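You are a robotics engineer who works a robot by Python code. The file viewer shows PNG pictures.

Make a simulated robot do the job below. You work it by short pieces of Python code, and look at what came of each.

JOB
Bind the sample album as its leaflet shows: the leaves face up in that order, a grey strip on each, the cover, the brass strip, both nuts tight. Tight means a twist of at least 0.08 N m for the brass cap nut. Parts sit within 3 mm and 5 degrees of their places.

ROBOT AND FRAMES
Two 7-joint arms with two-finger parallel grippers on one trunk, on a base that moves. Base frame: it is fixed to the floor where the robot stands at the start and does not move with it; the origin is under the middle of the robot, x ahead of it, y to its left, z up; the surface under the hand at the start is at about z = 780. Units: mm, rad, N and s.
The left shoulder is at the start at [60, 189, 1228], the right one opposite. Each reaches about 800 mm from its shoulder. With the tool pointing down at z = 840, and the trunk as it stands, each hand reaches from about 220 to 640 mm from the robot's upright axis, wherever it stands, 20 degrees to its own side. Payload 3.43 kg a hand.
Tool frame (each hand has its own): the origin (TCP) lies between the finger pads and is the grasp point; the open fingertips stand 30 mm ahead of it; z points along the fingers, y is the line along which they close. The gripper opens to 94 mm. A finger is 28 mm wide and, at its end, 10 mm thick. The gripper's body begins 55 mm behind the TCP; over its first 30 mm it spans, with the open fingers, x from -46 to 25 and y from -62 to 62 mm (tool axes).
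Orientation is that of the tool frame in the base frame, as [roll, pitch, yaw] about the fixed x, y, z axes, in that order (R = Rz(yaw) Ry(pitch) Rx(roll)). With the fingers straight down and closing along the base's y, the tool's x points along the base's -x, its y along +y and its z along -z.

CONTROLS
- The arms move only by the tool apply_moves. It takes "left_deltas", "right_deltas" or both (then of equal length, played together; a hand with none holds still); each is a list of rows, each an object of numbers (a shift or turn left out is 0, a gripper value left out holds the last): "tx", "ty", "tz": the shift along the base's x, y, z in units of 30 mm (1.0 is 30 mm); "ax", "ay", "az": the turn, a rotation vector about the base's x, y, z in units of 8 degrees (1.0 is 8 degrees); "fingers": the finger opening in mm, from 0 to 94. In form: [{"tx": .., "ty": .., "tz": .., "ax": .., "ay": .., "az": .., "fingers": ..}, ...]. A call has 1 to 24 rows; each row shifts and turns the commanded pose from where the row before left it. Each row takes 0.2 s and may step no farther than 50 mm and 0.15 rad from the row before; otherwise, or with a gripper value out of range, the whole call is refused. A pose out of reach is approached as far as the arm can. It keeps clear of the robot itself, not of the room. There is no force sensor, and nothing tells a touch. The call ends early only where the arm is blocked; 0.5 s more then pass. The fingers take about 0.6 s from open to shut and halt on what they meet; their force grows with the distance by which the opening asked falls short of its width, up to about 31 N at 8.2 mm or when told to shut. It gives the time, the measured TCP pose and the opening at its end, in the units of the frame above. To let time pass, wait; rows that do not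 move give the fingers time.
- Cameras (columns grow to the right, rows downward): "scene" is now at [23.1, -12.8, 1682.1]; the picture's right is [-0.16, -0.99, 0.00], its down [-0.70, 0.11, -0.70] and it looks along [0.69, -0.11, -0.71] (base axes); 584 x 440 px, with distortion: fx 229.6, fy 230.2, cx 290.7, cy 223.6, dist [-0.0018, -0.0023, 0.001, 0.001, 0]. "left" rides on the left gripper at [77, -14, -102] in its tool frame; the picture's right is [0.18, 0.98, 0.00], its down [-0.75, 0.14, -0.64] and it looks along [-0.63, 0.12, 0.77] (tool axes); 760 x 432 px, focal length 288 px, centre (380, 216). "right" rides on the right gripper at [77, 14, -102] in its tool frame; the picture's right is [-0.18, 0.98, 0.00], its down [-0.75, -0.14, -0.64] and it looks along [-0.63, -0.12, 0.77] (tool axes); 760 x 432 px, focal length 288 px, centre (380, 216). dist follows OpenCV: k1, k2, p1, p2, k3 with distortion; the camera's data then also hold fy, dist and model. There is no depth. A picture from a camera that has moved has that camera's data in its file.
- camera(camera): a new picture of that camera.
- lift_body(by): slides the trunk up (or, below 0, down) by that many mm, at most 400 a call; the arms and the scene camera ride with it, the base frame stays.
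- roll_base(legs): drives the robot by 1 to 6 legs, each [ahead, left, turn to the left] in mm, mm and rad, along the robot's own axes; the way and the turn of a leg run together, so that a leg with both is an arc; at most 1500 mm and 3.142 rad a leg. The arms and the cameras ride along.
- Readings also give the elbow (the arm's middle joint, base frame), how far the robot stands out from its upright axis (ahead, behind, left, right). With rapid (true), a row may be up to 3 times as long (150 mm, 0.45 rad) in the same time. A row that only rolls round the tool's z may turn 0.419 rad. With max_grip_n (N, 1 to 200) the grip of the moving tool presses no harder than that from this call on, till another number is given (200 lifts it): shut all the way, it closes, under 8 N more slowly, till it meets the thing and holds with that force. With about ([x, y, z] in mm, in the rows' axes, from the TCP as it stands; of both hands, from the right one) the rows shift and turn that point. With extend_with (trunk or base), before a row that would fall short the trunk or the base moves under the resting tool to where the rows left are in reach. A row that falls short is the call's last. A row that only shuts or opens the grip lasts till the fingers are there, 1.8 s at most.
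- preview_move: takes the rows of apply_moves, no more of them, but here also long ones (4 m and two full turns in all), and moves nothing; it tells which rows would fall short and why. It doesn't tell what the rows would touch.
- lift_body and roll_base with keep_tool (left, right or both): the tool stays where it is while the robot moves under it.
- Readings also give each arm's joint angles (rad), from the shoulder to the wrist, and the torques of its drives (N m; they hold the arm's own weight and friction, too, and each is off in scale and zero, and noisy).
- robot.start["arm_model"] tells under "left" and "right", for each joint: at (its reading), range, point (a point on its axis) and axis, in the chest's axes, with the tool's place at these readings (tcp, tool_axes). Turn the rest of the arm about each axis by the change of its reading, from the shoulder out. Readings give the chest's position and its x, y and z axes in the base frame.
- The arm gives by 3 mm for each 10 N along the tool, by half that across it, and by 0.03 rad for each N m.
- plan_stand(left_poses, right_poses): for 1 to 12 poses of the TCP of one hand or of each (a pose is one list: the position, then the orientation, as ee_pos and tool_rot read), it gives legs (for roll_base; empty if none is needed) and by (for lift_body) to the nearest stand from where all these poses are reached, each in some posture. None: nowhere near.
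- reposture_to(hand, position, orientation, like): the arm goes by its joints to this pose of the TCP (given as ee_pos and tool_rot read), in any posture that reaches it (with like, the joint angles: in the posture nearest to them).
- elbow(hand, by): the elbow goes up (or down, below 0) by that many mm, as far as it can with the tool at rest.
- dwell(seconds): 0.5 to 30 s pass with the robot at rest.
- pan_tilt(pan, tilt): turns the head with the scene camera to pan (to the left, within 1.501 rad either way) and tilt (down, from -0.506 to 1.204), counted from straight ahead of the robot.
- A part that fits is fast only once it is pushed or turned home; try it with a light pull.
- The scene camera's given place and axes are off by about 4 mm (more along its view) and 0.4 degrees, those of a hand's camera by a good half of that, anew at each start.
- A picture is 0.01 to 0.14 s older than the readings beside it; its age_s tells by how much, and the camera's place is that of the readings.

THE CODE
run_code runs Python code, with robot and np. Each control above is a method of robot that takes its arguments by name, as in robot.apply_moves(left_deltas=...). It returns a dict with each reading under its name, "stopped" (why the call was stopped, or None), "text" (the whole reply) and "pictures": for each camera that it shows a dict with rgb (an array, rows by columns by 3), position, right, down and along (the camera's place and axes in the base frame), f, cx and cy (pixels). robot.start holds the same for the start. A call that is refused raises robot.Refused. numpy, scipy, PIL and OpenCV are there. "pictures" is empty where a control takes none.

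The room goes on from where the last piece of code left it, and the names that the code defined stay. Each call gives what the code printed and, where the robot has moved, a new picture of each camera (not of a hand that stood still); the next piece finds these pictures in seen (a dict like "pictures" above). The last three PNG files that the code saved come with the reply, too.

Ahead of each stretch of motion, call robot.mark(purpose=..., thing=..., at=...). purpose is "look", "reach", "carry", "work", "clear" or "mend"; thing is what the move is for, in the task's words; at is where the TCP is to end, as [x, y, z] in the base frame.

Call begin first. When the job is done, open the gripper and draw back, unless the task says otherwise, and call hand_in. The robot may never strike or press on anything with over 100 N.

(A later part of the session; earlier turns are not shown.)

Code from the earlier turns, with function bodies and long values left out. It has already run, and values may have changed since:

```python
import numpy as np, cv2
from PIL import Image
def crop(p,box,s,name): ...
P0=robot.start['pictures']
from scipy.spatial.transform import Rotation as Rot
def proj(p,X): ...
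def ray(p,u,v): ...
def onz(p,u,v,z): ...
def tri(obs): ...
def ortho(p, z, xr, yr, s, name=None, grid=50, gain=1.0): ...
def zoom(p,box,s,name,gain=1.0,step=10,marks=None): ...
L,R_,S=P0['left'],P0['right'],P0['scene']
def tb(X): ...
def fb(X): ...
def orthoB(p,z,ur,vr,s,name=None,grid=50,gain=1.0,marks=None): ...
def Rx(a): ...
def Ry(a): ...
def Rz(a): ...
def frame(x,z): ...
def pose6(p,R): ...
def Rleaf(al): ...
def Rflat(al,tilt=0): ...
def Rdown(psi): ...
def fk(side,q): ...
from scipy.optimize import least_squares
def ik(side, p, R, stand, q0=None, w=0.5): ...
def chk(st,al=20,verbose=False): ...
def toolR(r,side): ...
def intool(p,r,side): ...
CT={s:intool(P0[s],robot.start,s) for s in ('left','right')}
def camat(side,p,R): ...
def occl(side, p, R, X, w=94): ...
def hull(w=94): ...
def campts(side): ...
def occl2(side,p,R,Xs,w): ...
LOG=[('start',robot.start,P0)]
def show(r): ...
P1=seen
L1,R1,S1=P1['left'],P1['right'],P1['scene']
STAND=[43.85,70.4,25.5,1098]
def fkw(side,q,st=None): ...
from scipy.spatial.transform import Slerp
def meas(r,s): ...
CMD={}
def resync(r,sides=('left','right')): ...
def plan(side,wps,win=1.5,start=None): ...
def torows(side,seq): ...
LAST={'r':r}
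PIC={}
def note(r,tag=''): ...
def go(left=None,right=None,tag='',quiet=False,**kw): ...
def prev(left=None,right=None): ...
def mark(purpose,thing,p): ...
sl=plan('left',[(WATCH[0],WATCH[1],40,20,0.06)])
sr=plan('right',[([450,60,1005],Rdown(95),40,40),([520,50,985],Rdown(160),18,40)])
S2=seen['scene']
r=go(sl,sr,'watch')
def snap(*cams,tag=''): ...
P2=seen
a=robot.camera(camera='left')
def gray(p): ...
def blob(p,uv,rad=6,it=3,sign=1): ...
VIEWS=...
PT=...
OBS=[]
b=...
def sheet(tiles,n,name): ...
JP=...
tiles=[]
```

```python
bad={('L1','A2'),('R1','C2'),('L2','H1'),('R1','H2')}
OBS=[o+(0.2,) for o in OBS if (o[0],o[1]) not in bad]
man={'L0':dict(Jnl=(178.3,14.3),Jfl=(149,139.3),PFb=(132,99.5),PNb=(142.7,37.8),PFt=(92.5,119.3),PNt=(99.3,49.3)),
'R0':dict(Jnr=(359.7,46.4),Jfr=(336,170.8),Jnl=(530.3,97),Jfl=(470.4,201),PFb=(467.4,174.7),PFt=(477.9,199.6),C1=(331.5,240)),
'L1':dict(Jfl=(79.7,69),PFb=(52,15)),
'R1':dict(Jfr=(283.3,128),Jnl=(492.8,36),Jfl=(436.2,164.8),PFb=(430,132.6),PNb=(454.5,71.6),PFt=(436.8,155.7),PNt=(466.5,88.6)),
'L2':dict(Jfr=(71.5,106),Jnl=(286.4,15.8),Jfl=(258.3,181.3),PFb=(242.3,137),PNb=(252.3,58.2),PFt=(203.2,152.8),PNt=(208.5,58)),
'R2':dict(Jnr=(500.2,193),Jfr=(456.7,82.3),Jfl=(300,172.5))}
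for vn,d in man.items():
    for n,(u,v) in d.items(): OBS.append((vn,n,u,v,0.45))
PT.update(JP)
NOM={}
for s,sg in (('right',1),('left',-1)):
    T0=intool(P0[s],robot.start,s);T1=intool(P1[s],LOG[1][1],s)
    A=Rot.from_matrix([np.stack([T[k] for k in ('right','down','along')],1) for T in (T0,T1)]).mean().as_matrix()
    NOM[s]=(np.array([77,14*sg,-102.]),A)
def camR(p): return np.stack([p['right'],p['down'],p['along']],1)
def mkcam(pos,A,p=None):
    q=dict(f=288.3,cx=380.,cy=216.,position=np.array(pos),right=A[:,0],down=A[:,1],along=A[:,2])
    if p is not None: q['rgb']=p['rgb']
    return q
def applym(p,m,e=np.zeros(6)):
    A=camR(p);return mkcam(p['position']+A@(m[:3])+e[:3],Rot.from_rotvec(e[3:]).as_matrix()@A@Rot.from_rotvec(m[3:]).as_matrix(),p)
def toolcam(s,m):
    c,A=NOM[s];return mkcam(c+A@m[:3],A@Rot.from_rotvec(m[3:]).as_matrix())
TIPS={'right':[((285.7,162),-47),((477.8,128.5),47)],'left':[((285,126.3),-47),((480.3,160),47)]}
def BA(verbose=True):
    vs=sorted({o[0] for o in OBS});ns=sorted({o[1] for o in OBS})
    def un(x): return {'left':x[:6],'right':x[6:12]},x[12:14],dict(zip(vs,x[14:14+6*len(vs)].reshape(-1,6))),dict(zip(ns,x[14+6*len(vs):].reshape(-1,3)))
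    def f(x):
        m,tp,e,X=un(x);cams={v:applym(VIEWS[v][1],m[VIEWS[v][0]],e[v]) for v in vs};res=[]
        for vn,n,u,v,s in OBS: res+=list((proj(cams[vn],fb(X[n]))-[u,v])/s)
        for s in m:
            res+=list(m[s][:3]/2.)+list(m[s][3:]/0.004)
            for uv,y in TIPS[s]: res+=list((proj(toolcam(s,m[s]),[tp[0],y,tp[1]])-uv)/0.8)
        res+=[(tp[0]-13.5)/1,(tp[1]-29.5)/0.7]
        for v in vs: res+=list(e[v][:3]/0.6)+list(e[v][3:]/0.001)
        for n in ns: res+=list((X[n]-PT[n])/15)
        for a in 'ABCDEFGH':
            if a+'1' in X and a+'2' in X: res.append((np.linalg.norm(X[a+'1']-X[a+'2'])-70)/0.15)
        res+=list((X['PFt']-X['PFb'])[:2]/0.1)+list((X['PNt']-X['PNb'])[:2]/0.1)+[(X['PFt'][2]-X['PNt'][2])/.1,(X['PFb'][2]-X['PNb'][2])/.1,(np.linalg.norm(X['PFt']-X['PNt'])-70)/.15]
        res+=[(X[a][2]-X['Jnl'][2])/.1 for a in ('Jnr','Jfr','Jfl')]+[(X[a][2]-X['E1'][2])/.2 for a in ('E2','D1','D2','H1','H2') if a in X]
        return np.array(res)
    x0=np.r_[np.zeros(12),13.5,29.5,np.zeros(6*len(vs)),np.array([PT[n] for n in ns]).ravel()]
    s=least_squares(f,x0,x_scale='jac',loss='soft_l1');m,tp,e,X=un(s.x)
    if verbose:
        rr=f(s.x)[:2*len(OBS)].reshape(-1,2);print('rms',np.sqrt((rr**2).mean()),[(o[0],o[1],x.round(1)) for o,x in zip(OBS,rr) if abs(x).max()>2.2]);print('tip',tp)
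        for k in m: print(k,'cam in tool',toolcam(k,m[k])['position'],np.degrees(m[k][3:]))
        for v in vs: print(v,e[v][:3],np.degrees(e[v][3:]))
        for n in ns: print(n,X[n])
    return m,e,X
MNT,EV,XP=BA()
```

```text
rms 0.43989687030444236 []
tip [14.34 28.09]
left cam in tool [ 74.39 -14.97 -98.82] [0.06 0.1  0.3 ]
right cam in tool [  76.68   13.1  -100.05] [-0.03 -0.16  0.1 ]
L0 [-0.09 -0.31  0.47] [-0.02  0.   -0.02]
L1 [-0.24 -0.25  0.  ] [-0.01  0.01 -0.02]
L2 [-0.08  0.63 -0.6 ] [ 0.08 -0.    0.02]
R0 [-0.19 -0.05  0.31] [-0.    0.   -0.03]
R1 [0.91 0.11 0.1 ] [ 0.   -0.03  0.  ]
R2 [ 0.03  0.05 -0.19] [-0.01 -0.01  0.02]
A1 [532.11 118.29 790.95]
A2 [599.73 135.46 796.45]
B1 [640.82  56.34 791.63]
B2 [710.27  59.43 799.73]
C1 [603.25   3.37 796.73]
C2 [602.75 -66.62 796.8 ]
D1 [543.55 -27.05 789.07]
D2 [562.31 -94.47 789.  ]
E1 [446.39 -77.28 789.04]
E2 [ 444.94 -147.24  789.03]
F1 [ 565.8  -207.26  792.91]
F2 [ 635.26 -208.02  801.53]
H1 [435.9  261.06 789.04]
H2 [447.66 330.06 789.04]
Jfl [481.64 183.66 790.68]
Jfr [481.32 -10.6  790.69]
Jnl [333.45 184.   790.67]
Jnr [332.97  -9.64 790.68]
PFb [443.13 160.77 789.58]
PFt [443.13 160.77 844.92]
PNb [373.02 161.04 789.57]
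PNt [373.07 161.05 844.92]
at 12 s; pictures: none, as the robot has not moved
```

```python
def C(vn): return applym(VIEWS[vn][1],MNT[VIEWS[vn][0]],EV[vn])
def cor(p,side): return applym(p,MNT[side])
for n,o in [('teal TR',[('L0',120.5,215),('L1',19.8,136.3)]),('orange TR',[('L0',116,235),('L1',22,166),('R1',477,248)]),('yellow',[('L0',100,319),('L1',30.3,284)]),('cover',[('L0',91.5,334),('L1',23,302.5)]),('teal BR',[('L0',188,153.5),('L1',128,89.8),('R1',463.5,168)])]:
    X,e=tri([(C(a),u,v) for a,u,v in o]); print(n,tb(X),e)
for n,uv in [('teal',(19.8,136.3)),('orange',(22,166)),('purple',(23.8,192.3)),('green',(25.5,214.8)),('pink',(27,235)),('red',(28.6,253)),('blue',(29.5,269.3)),('yellow',(30.3,284))]:
    print(n,tb(onz(C('L1'),*uv,906)))
orthoB(C('R2'),906,(460,700),(190,420),4,'a.png',gain=1.4,grid=10)
def simrep(side,p,R,like,w=18,n=11,pr=True):
    q0=np.array(LAST['r'][side+'_joint angles']);STAND[3]=LAST['r']['chest position'][2]
    q1,e=ik(side,p,R,STAND,np.array(like),0.1)
    out=[]
    for t in np.linspace(0,1,n):
        P,Q,pts=fkw(side,q0+t*(q1-q0));H=np.r_[hull(w),campts(side)]@Q.T+P;out.append((P,Q,w))
        if pr: print(round(t,1),P,Q[:,2],H.min(0),H.max(0))
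    print('q1',q1,round(e,2));return q1,out
q1,_=simrep('right',[630,140,915],Rleaf(20),[0.3,0.8,0.7,1.0,-1.6,-1.2,-2.4])
```

```text
teal TR [475.94 223.72 906.66] [array([ 0.12, -0.03]), array([-0.11,  0.01])]
orange TR [507.67 222.91 905.77] [array([ 0.21, -0.25]), array([-0.15, -0.03]), array([0.04, 0.2 ])]
yellow [693.15 222.65 905.64] [array([-0.46,  0.52]), array([ 0.64, -0.57])]
cover [727.87 219.5  911.95] [array([-0.5 ,  0.57]), array([ 0.68, -0.63])]
teal BR [479.67 222.97 784.88] [array([-0.39, -0.04]), array([ 0.49, -0.07]), array([0.05, 0.09])]
teal [476.54 223.29 906.  ]
orange [507.25 223.22 906.  ]
purple [538.6  223.04 906.  ]
green [569.09 222.98 906.  ]
pink [600.03 222.9  906.  ]
red [630.83 223.04 906.  ]
blue [662.31 222.7  906.  ]
yellow [693.85 222.35 906.  ]
0.0 [517.87  49.86 983.12] [ 0.  0. -1.] [455.87 -18.72 953.06] [ 612.58  117.1  1233.25]
0.1 [578.91  39.74 971.52] [ 0.21 -0.02 -0.98] [477.39 -18.34 938.76] [ 656.14  105.44 1226.78]
0.2 [634.07  38.06 966.13] [ 0.39  0.   -0.92] [488.11 -19.28 932.34] [ 690.88   96.69 1216.34]
0.3 [680.06  45.11 964.35] [ 0.54  0.08 -0.84] [501.4  -26.04 930.92] [ 719.17   96.97 1202.12]
0.4 [714.07  59.75 963.58] [ 0.64  0.19 -0.75] [517.26 -38.75 931.51] [ 748.42  106.76 1184.71]
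0.5 [734.14  79.65 961.65] [ 0.67  0.34 -0.66] [527.59 -51.9  931.35] [ 771.13  117.4  1164.84]
0.6 [739.26 101.58 957.1 ] [ 0.65  0.5  -0.57] [538.68 -66.52 927.91] [ 776.65  136.72 1143.25]
0.7 [729.58 121.88 949.39] [ 0.56  0.66 -0.51] [550.06 -81.43 921.35] [ 765.1   159.39 1120.57]
0.8 [706.42 136.93 938.92] [ 0.41  0.8  -0.45] [557.35 -93.36 912.11] [ 737.99  174.97 1097.26]
0.9 [672.13 143.67 926.88] [ 0.22  0.89 -0.4 ] [ 566.8  -102.    901.54] [ 715.16  180.19 1073.53]
1.0 [630. 140. 915.] [-0.    0.94 -0.34] [ 575.   -112.71  890.59] [ 685.    172.98 1050.28]
q1 [ 0.4   0.77  0.74  1.03 -1.73 -1.26 -2.51] 0.0
at 12 s; pictures: a.png
```

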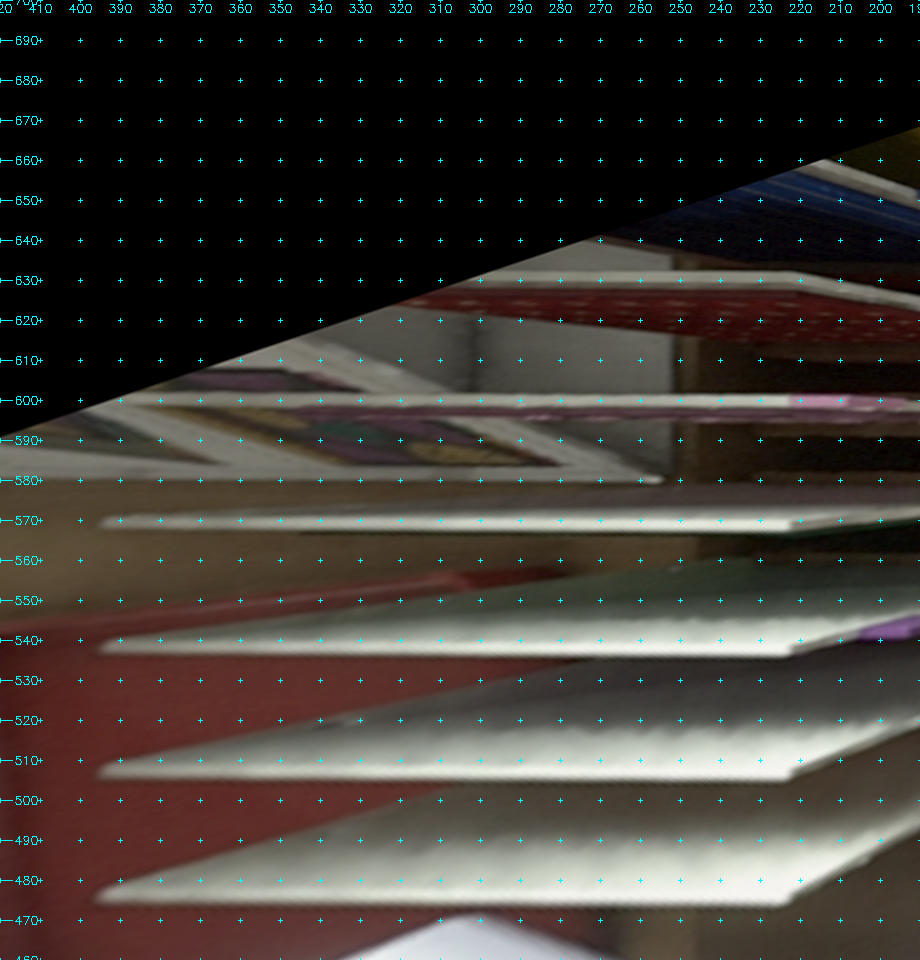

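```python
def repo(side,p,R,like,tag=''):
    P=pose6(p,R)
    r=robot.reposture_to(hand=side,position=P[:3],orientation=P[3:],like=[float(x) for x in like]);note(r,tag)
    if r['stopped']: print('STOPPED',r['text']);resync(r);raise RuntimeError('stopped')
    CMD[side][0]=np.array(p,float);CMD[side][1]=R
    pm,Rm=meas(r,side);print(tag,side,'at',pm,'err',pm-p,'rot err',np.degrees(Rot.from_matrix(Rm@R.T).as_rotvec()),'q',r[side+'_joint angles'],'chest',r['chest position'][2],'t',r['time_s'])
    return r
mark('reach','red leaf',[630,140,914])
r=repo('right',[630,140,914],Rleaf(20),q1,'pre red')
print(r['text'])
```

```text
pre red right at [630.15 139.69 912.6 ] err [ 0.15 -0.31 -1.4 ] rot err [-0.04  0.13 -0.03] q [0.394, 0.766, 0.703, 1.086, -1.73, -1.255, -2.519] chest 1093.6 t 14.8
time_s: 14.8
left_ee_pos: [472.7, 107.2, 934.7]
left_tool_rot: [-2.959, -0.173, 2.844]
left_gripper_width: 39.6
left_joint angles: [-0.248, 0.496, 0.236, 1.763, 0.236, 0.841, -0.209]
left_joint torques: [-0.72, -11.81, -7.82, -3.03, 0.07, 0.33, 0.06]
left_elbow: [326.4, 181.7, 1331.7]
right_ee_pos: [628.9, -145.2, 912.6]
right_tool_rot: [-3.135, -1.221, 1.119]
right_gripper_width: 18.4
right_joint angles: [0.394, 0.766, 0.703, 1.086, -1.73, -1.255, -2.519]
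right_joint torques: [0.48, -14.9, -10.27, -4.13, 0.64, -0.92, 0.09]
right_elbow: [378.5, -250.7, 1192.2]
trunk travel left (down, up): [-670.0, 320.0]
robot x, y, heading: [71.9, 42.5, -0.003]
stands out: [592.0, 259.0, 268.0, 417.0]
chest position: [70.1, 44.1, 1093.6]
chest axes: [[1.0, 0.0, -0.0021], [0.0, 1.0, 0.0008], [0.0021, -0.0008, 1.0]]
head pan, tilt: [-0.161, 0.791]
at 15 s; pictures: scene, right
```

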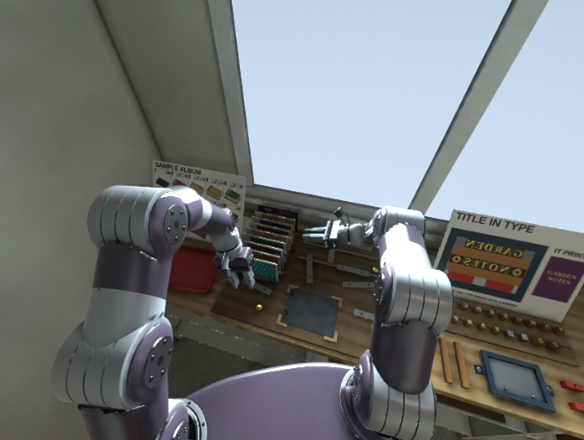

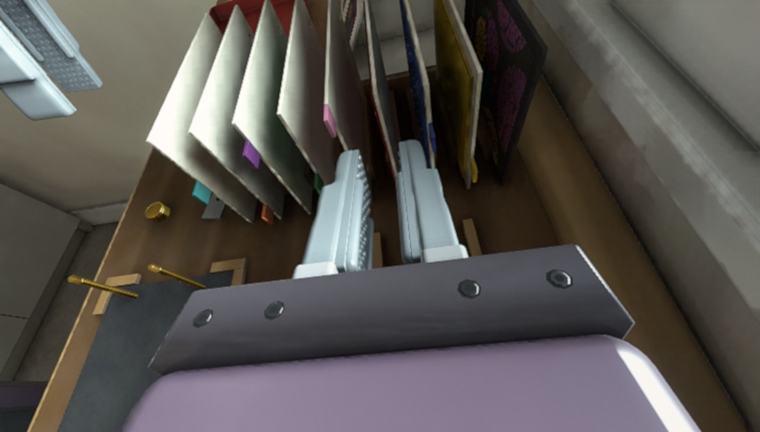

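```python
R3=seen['right'];VIEWS['R3']=('right',R3);LOG.append(('pre red',r,seen))
c=cor(R3,'right')
zoom(R3,(55,245,255,325),7,'a.png',gain=1.3,marks=[proj(c,fb(XP[n])) for n in ('PFt','PNt','PFb','PNb','Jnl','Jfl')])
LU=dict(teal=475.7,orange=506.7,purple=538,green=569,pink=600,red=630.8,blue=662.1,yellow=693.3,cover=727)
mk=[proj(c,fb([u+du,223,z])) for u in LU.values() for du,z in ((0,906),(2.5,786))]
zoom(R3,(290,0,570,230),5,'b.png',gain=1.6,marks=mk)
zoom(R3,(130,90,330,240),6,'c.png',gain=1.4,marks=mk)
```

```text
at 15 s; pictures: a.png, b.png, c.png
```

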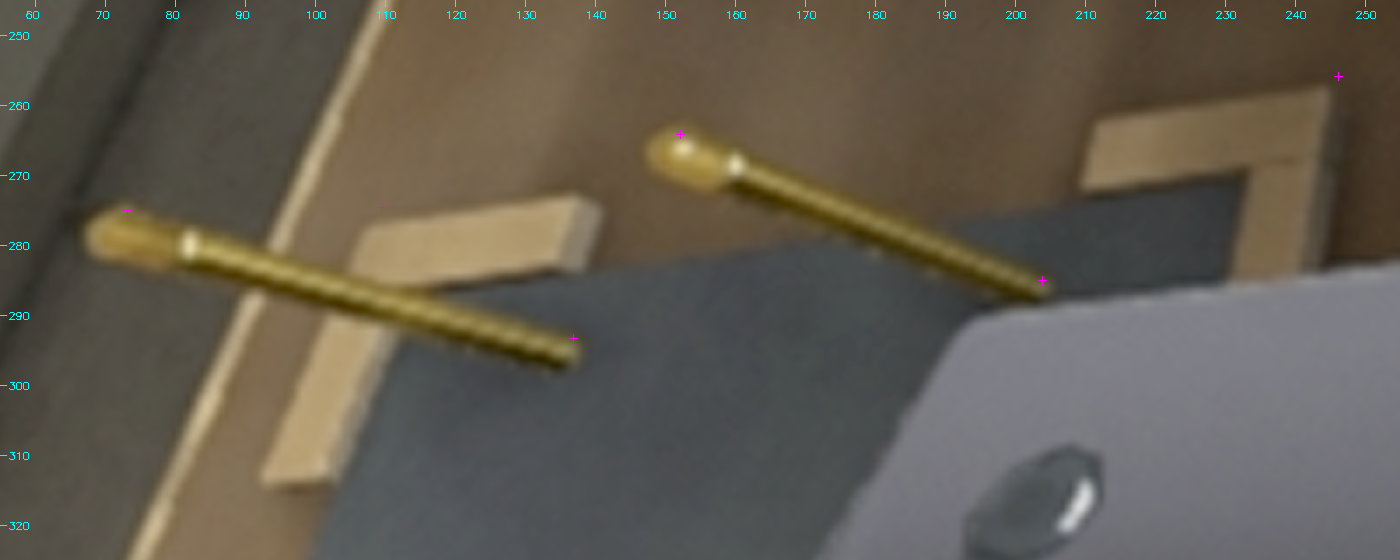

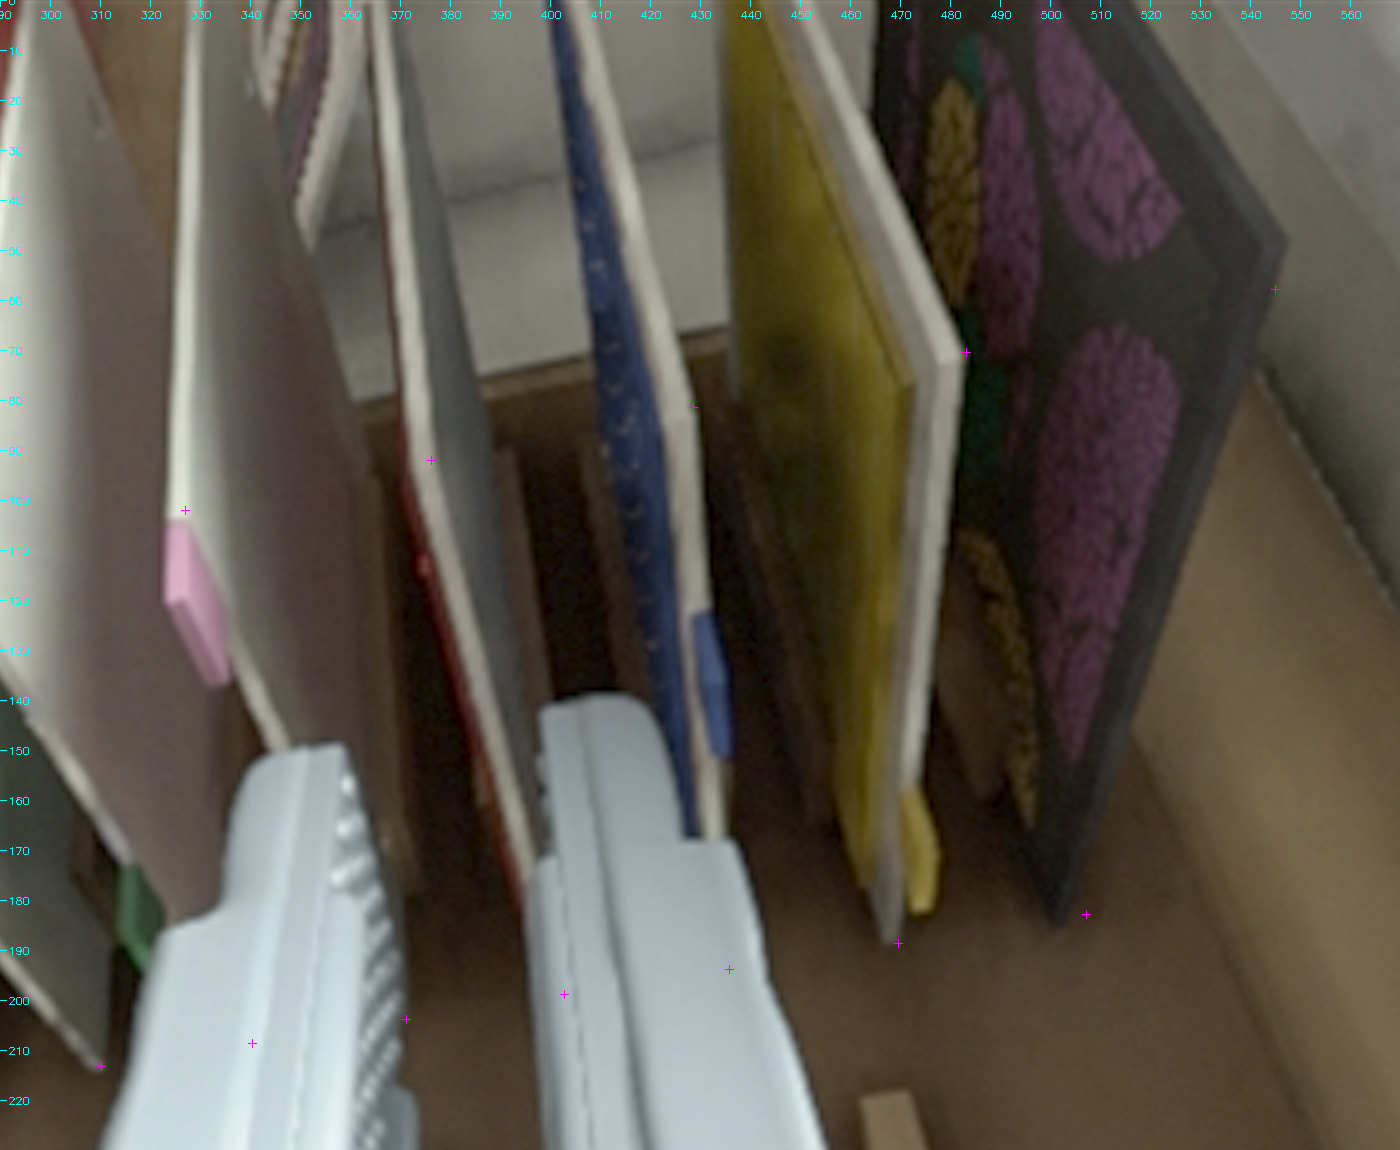

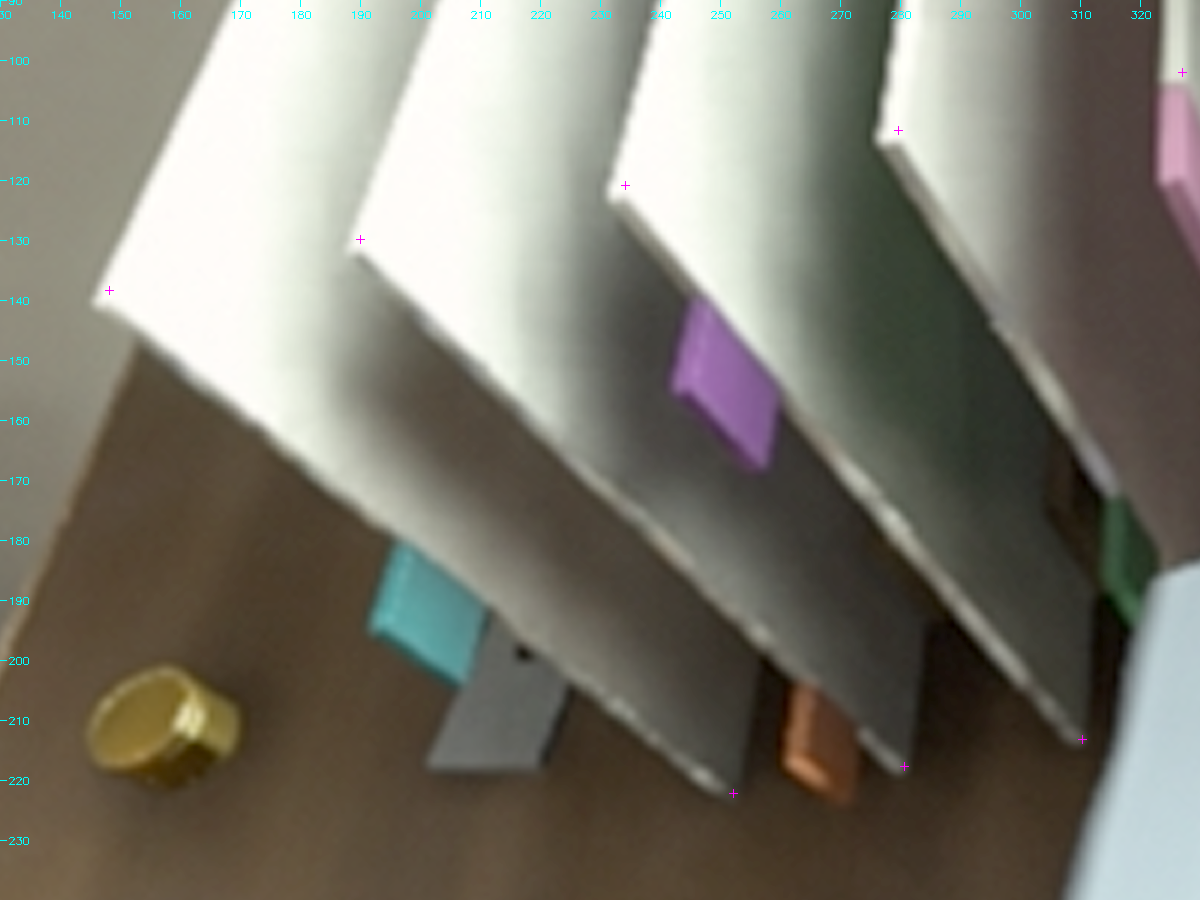

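```python
for n,(u,v) in dict(PNt=(70.8,278.4),PFt=(150.5,266.5),PNb=(135.5,295.7),PFb=(203,286.8),Jfl=(245,257.4),Jnl=(107.5,277.4)).items(): OBS.append(('R3',n,u,v,0.45))
b=blob(R3,(217,198.7),4);print(b)
MNT,EV,XP=BA()
c=C('R3')
def onplane(p,u,v,P0_,n):
    d=tb(ray(p,u,v));o=tb(p['position']);return o+d*((np.array(P0_)-o)@n)/(d@np.array(n,float))
for n,uv in [('teal',(146,140)),('orange',(188.5,131.5)),('purple',(232.7,122.3)),('green',(278,113)),('pink',(325.7,103.7)),('red',(374.3,93.5)),('blue',(426.5,83)),('yellow',(480,72)),('cover',(543.5,48.5))]:
    print(n,onplane(c,*uv,[0,222.5 if n!='cover' else 219.5,0],[0,1,0]))
for uv in [(251.5,222.5),(280,218.5),(309.3,214),(467.7,188.5),(501.5,185.5)]: print(onplane(c,*uv,[0,222.5,0],[0,1,0]))
```

```text
[217.25 199.09  56.5    8.04]
rms 0.45947660121015094 []
tip [14.46 28.88]
left cam in tool [ 74.51 -15.17 -98.36] [0.11 0.17 0.28]
right cam in tool [ 76.68  12.88 -98.91] [-0.04 -0.1   0.11]
L0 [-0.22 -0.39  0.63] [-0.02  0.01 -0.02]
L1 [-0.29 -0.31 -0.02] [-0.01  0.01 -0.02]
L2 [-0.06  0.53 -0.65] [ 0.08 -0.    0.03]
R0 [-0.29 -0.17  0.39] [-0.02  0.01 -0.03]
R1 [ 0.67 -0.03  0.21] [-0.01 -0.03  0.01]
R2 [-0.02  0.18 -0.13] [ 0.01 -0.01  0.02]
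R3 [ 0.38  0.29 -0.22] [ 0.   -0.01 -0.05]
A1 [531.85 118.25 790.14]
A2 [599.44 135.49 795.58]
B1 [640.59  56.42 790.69]
B2 [710.06  59.56 798.7 ]
C1 [603.03   3.47 795.83]
C2 [602.6  -66.53 795.85]
D1 [543.33 -26.95 788.24]
D2 [562.15 -94.35 788.12]
E1 [446.27 -77.2  788.18]
E2 [ 444.88 -147.15  788.16]
F1 [ 565.68 -207.01  791.94]
F2 [ 635.15 -207.78  800.48]
H1 [435.65 260.93 788.17]
H2 [447.34 329.96 788.18]
Jfl [481.34 183.64 789.95]
Jfr [481.13 -10.56 789.96]
Jnl [333.16 183.6  789.95]
Jnr [332.91  -9.69 789.95]
PFb [442.94 160.65 788.7 ]
PFt [442.93 160.65 844.24]
PNb [372.82 160.71 788.69]
PNt [372.86 160.71 844.24]
teal [476.  222.5 905.9]
orange [507.1  222.5  905.84]
purple [538.34 222.5  906.03]
green [568.97 222.5  906.12]
pink [599.76 222.5  905.88]
red [629.99 222.5  906.13]
blue [661.   222.5  906.09]
yellow [691.39 222.5  906.21]
cover [722.27 219.5  914.71]
[480.01 222.5  788.06]
[510.21 222.5  787.31]
[540.9  222.5  787.25]
[693.93 222.5  788.88]
[724.54 222.5  785.19]
at 15 s; pictures: none, as the robot has not moved
```

```python
LU=dict(teal=476.0,orange=507.1,purple=538.3,green=569.0,pink=599.8,red=630.3,blue=661.2,yellow=691.8,cover=722.8)
RACK=set(LU);STACK=[788.8]
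def boxpts(lo,hi,step=8):
    ax=[np.linspace(l,h,max(2,int((h-l)/step)+2)) for l,h in zip(lo,hi)]
    G=np.stack(np.meshgrid(*ax,indexing='ij'),-1).reshape(-1,3)
    return G[((G==np.array(lo))|(G==np.array(hi))).any(1)]
def handpts(side,w):
    P=[]
    for s in (-1,1):
        a=boxpts([-14,w/2,0],[14,w/2+10,30],7);b=boxpts([-14,w/2,-55],[14,w/2+15,0],9);P+=[a*[1,s,1],b*[1,s,1]]
    yb=max(55,w/2+16);P.append(boxpts([-46,-yb,-85],[25,yb,-55],10))
    P.append([[52*np.cos(a),52*np.sin(a),z] for a in np.arange(0,6.28,0.3) for z in range(-95,-260,-15)])
    c=CT[side]['position'];P.append(boxpts(c-[22,22,25],c+[22,22,12],10))
    return np.concatenate(P)
def obstacles(skip=()):
    O={'board':([310,-230,700],[745,402,785.5]),'bench':([295,-900,700],[810,900,780]),'wall':([805,-900,700],[900,900,2000]),
       'postF':([440,157.7,780],[446,163.7,846]),'postN':([370,157.7,780],[376,163.7,846]),'stack':([343,-12,780],[473,173,STACK[0]]),
       'rails':([598,-225,780],[745,190,802]),'leafletR':([590,-800,780],[780,-278,1080]),'leafletL':([578,440,780],[790,900,1100]),'type':([460,-600,780],[590,-285,825]),'comb':([464,262,780],[735,355,802]),'nutR':([615,-130,780],[645,-100,806]),'nutL':([353,243,780],[379,269,806])}
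    for n in RACK: O[n]=([LU[n]-4,209,780],[LU[n]+4,394,912 if n=='cover' else 906])
    return {k:v for k,v in O.items() if k not in skip}
from scipy.spatial import cKDTree
def clear(side,seq,load=None,skip=(),other=True,start=None,sub=3,thr=20):
    O=obstacles(skip);res={};os_='left' if side=='right' else 'right'
    tree=cKDTree(handpts(os_,CMD[os_][2])@CMD[os_][1].T+CMD[os_][0]) if other else None
    pr=start or CMD[side]
    for k,(p,R,w) in enumerate(seq):
        sl=Slerp([0,1],Rot.from_matrix([pr[1],R]));hp=handpts(side,w)
        for t in np.arange(1,sub+1)/sub:
            pp=np.array(pr[0])*(1-t)+np.array(p)*t;RR=sl(t).as_matrix()
            for nm,pts in (('hand',hp),('load',load)):
                if pts is None: continue
                W=pts@RR.T+pp
                for on,(lo,hi) in O.items():
                    d=np.linalg.norm(np.maximum(0,np.maximum(lo-W,W-hi)),axis=1).min()
                    if d<res.get((nm,on),(1e9,))[0]: res[(nm,on)]=(round(float(d),1),k)
                if other:
                    d=tree.query(W)[0].min()
                    if d<res.get((nm,'other'),(1e9,))[0]: res[(nm,'other')]=(round(float(d),1),k)
        pr=(p,R,w)
    out={k:v for k,v in res.items() if v[0]<thr};print('clear',len(seq),out);return out
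RL=Rleaf(20);RF=Rflat(20,0)
def grasp_p(n): return np.array([LU[n]-0.9,228,882.])
def leafpts(n):
    big=n=='cover';g=grasp_p(n)
    return (boxpts([LU[n]-3.5,219.5 if big else 209,785.5],[LU[n]+2,392.5,912 if big else 906],5)-g)@RL
def Rroll(a): return Ry(a)@RL
HOV=np.array([443.9,8.2,860.])
def carry_leaf(n,hov):
    g=grasp_p(n);u=g[0]
    return [([u,222,903],RL,0,12),([u,36,914],RL,0,42),([u-0.45*(u-hov[0]),12,912],Rroll(55),0,40,0.145),([hov[0]+12,hov[1],hov[2]+14],RF,0,40,0.145),(hov,RF,0,12)]
g=grasp_p('red')
s1=plan('right',[(g-RL[:,2]*45,RL,18,25),(g,RL,18,14)])
clear('right',s1,skip=('red',))
s2=plan('right',carry_leaf('red',HOV),start=(g,RL,0))
clear('right',s2,leafpts('red'),skip=('red',),start=(g,RL,0))
t=prev(right=s1+s2)
if 'every row is in reach' in t:
    mark('reach','red leaf',g)
    go(right=s1,tag='at red');snap('right',tag='at red')
    zoom(PIC['right'],(280,0,500,290),4,'a.png',gain=1.4)
```

```text
clear 7 {('hand', 'pink'): (1.6, 4), ('hand', 'blue'): (3.8, 4)}
clear 21 {('hand', 'board'): (19.5, 20), ('hand', 'pink'): (10.6, 0), ('hand', 'blue'): (12.8, 0), ('load', 'board'): (1.3, 0), ('load', 'bench'): (6.8, 0), ('load', 'postF'): (10.3, 14), ('load', 'postN'): (11.1, 20), ('load', 'rails'): (3.4, 2), ('load', 'comb'): (0.0, 0), ('load', 'green'): (15.8, 9), ('load', 'pink'): (11.4, 7)}
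28 rows: every row is in reach
at red right rows 7 at [629.14 227.74 881.5 ] err [-0.26 -0.26 -0.5 ] rot err deg [-0.04  0.17 -0.04] w 18.4 q [0.204, 0.897, 0.681, 0.974, -1.576, -1.15, -2.506] chest z 1093.6 t 16.5
at 17 s; pictures: scene, right, a.png
```

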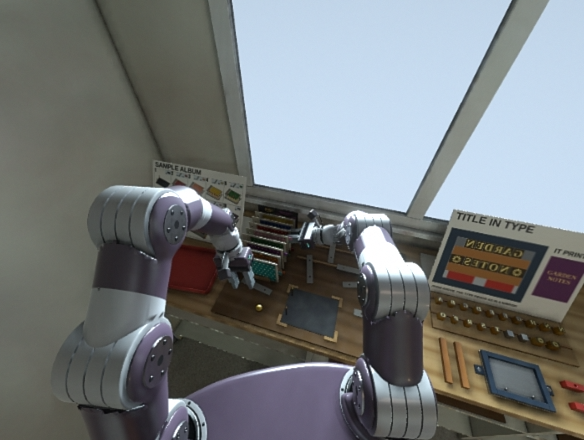

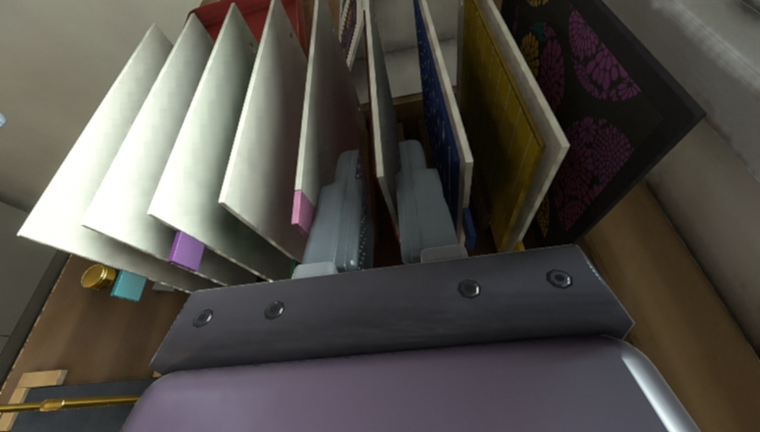

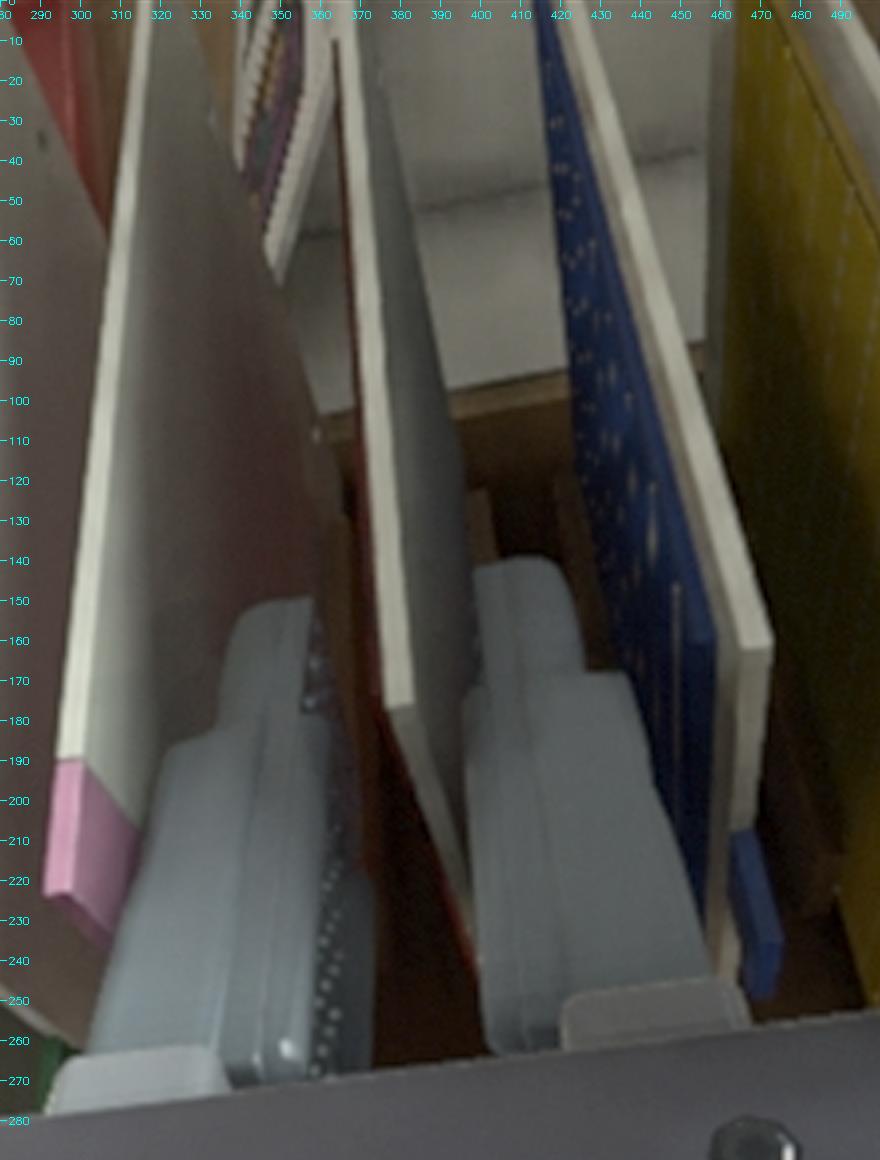

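```python
def grip(side,w,tag='',n=1,**kw):
    p,R,_=CMD[side];return go(**{side:[(p,R,w)]*n},tag=tag,**kw)
def carry_leaf(n,hov):
    g=grasp_p(n);u=g[0]
    return [([u,224,906],RL,0,13),([u,36,914],RL,0,42),([u-0.45*(u-hov[0]),12,912],Rroll(55),0,40,0.145),([hov[0]+12,hov[1],hov[2]+14],RF,0,40,0.145),(hov,RF,0,12)]
r=grip('right',0,'close')
snap('right',tag='red closed');zoom(PIC['right'],(280,0,500,290),4,'a.png',gain=1.4)
if 1<r['right_gripper_width']<8:
    mark('carry','red leaf',HOV)
    go(right=plan('right',carry_leaf('red',HOV)),tag='hover')
    snap('left','right',tag='red hover')
    zoom(PIC['left'],(120,10,300,190),6,'b.png',gain=1.3)
    zoom(PIC['right'],(250,0,500,290),4,'c.png',gain=1.4)
```

```text
close right rows 1 at [630.94 227.93 880.7 ] err [ 1.54 -0.07 -1.3 ] rot err deg [ 0.13 -0.3   0.15] w 8.6 q [0.206, 0.899, 0.679, 0.97, -1.576, -1.15, -2.513] chest z 1094.4 t 17.2
at 17 s; pictures: scene, right, a.png
```

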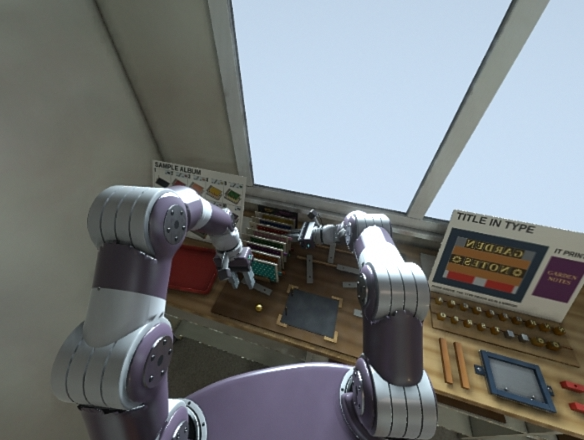

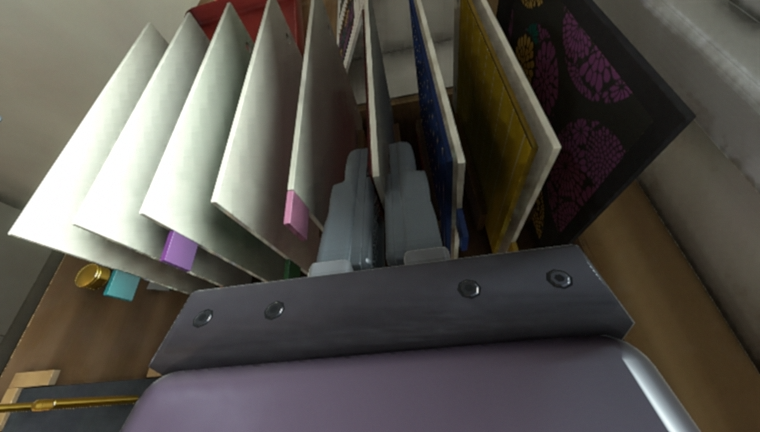

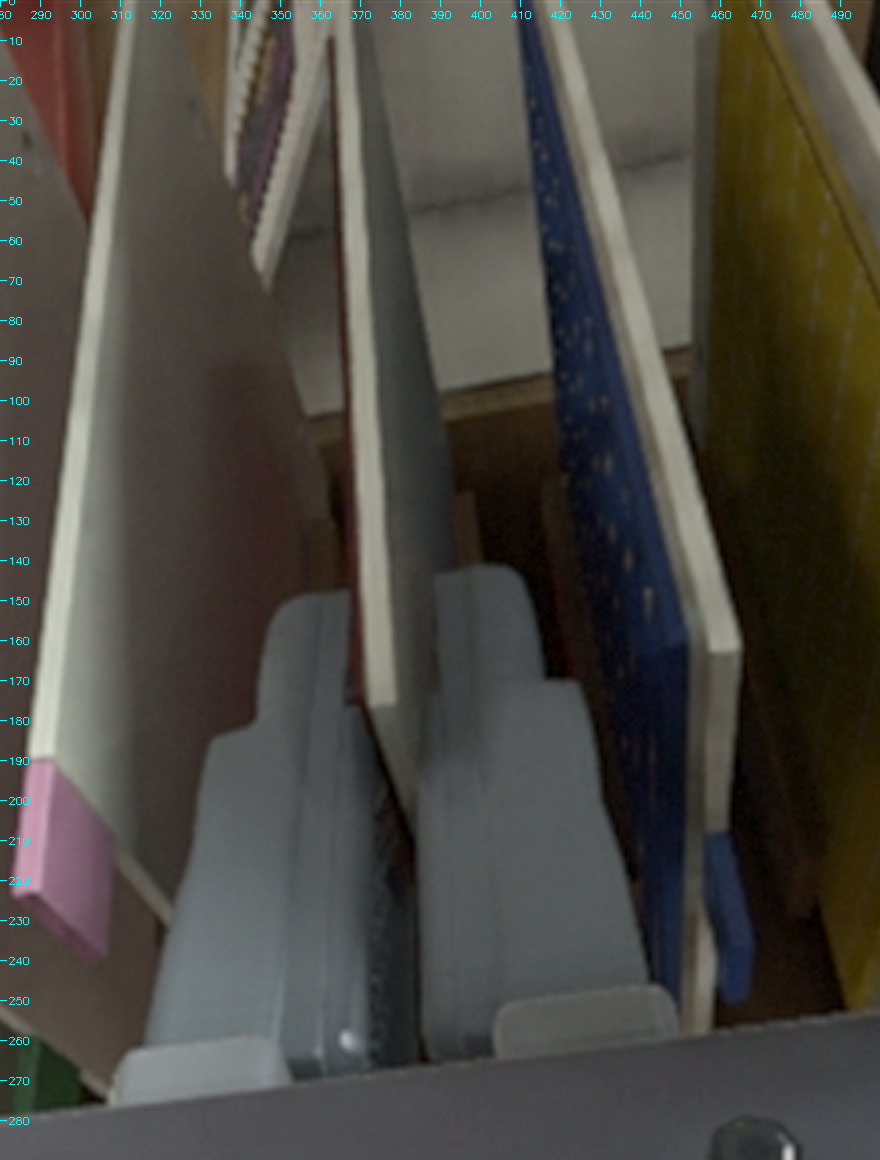

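```python
def toolview(side,p):
    q=toolcam(side,MNT[side]);q['rgb']=p['rgb'];return q
def rectx(q,x,yr,zr,s,gain=1.4,step=5):
    ys=yr[0]+np.arange(int((yr[1]-yr[0])*s))/s;zs=zr[1]-np.arange(int((zr[1]-zr[0])*s))/s
    X=np.stack(np.broadcast_arrays(float(x),ys[None,:],zs[:,None]),-1);uv=proj(q,X).astype(np.float32)
    im=cv2.remap(q['rgb'],uv[...,0],uv[...,1],cv2.INTER_CUBIC);im=np.ascontiguousarray((255*(im/255.)**(1/gain)).astype(np.uint8))
    for y in range(int(np.ceil(yr[0]/step))*step,yr[1],step):
        cv2.putText(im,str(y),(int((y-yr[0])*s)-8,12),0,0.35,(0,255,255))
        for z in range(int(np.ceil(zr[0]/10))*10,zr[1],10): cv2.drawMarker(im,(int((y-yr[0])*s),int((zr[1]-z)*s)),(0,255,255),cv2.MARKER_CROSS,4,1)
    for z in range(int(np.ceil(zr[0]/10))*10,zr[1],10): cv2.putText(im,str(z),(1,int((zr[1]-z)*s)),0,0.35,(0,255,255))
    return im
ims=[rectx(toolview('right',p),14.5,(-25,25),(-50,40),9,gain=g) for p,g in ((R3,1.0),(LOG[-2][2]['right'],1.6),(seen['right'],1.6))]
Image.fromarray(np.hstack(ims)).save('a.png')
rr=robot.camera(camera='right');print(rr.keys(),rr.get('right_gripper_width'))
zoom(P0['left'],(450,150,560,300),7,'b.png',gain=1.3)
zoom(P2['left'],(300,120,520,290),6,'c.png',gain=1.3)
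```

```text
dict_keys(['stopped', 'text', 'taken', 'pictures']) None
at 17 s; pictures: a.png, b.png, c.png
```

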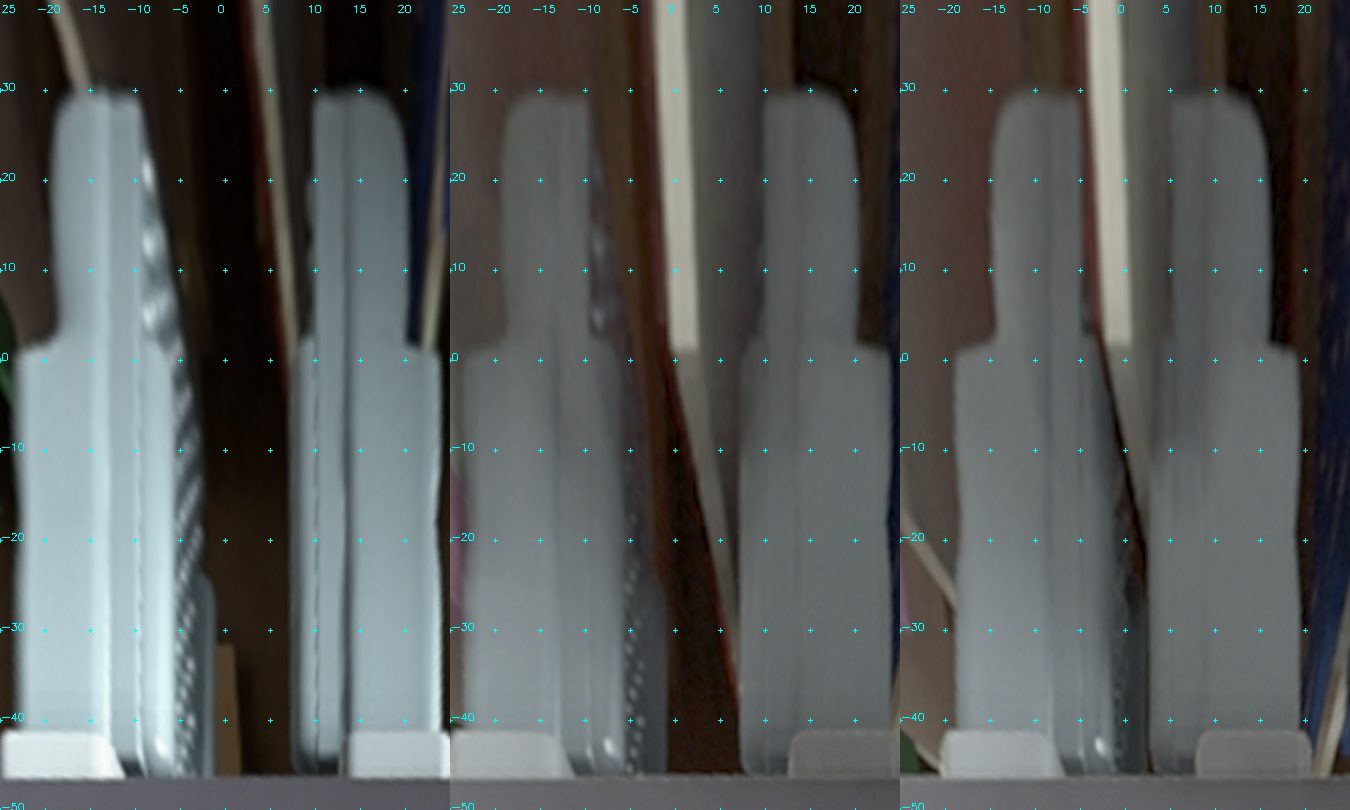

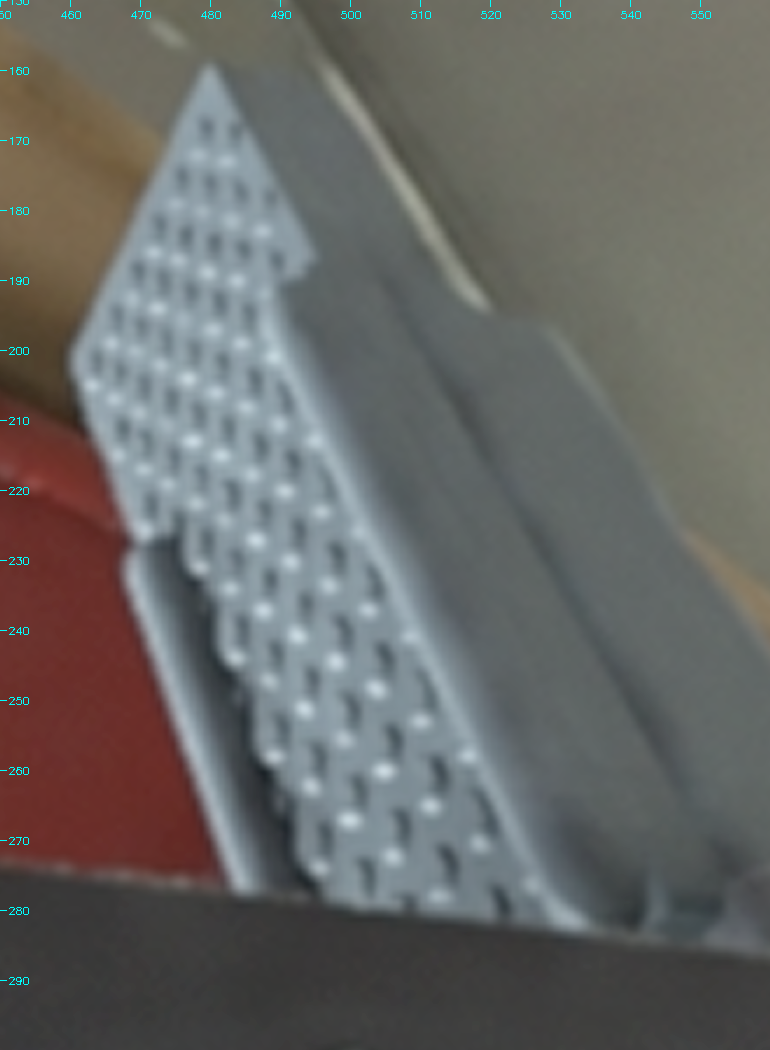

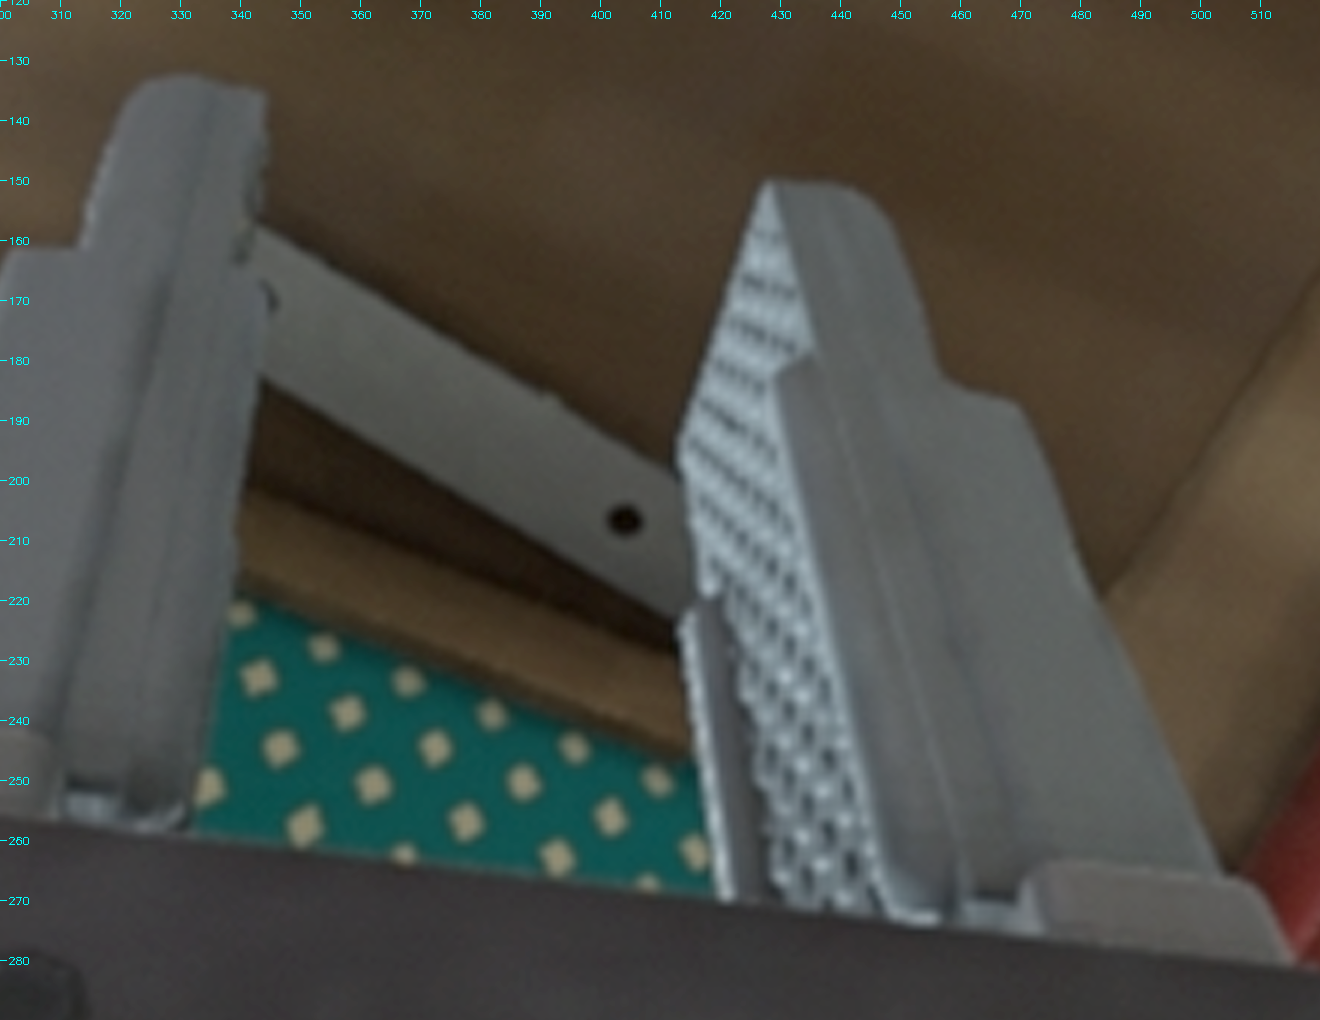

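```python
def grasp_p(n): return np.array([LU[n]+0.2,245,876.])
g=grasp_p('red')
mark('mend','red leaf (deeper pinch)',g)
p,R,_=CMD['right']
s=[(p,R,16),(p,R,16)]+plan('right',[(g,RL,16,9)],start=(p,R,16))
go(right=s,tag='deeper');snap('right');A_=PIC['right']
r=grip('right',0,'close');snap('right',tag='red closed')
Image.fromarray(np.hstack([rectx(toolview('right',p),14.5,(-35,35),(-50,60),8,gain=1.6) for p in (A_,PIC['right'])])).save('a.png')
```

```text
deeper right rows 6 at [629.33 244.78 874.9 ] err [-1.17 -0.22 -1.1 ] rot err deg [-0.21  0.15  0.14] w 15.7 q [0.169, 0.935, 0.661, 0.939, -1.557, -1.131, -2.491] chest z 1094.1 t 18.9
close right rows 1 at [631.52 244.83 875.  ] err [ 1.02 -0.17 -1.  ] rot err deg [-0.1  -0.15  0.01] w 8.9 q [0.171, 0.935, 0.661, 0.937, -1.555, -1.129, -2.496] chest z 1094.0 t 19.5
at 20 s; pictures: scene, right, a.png
```

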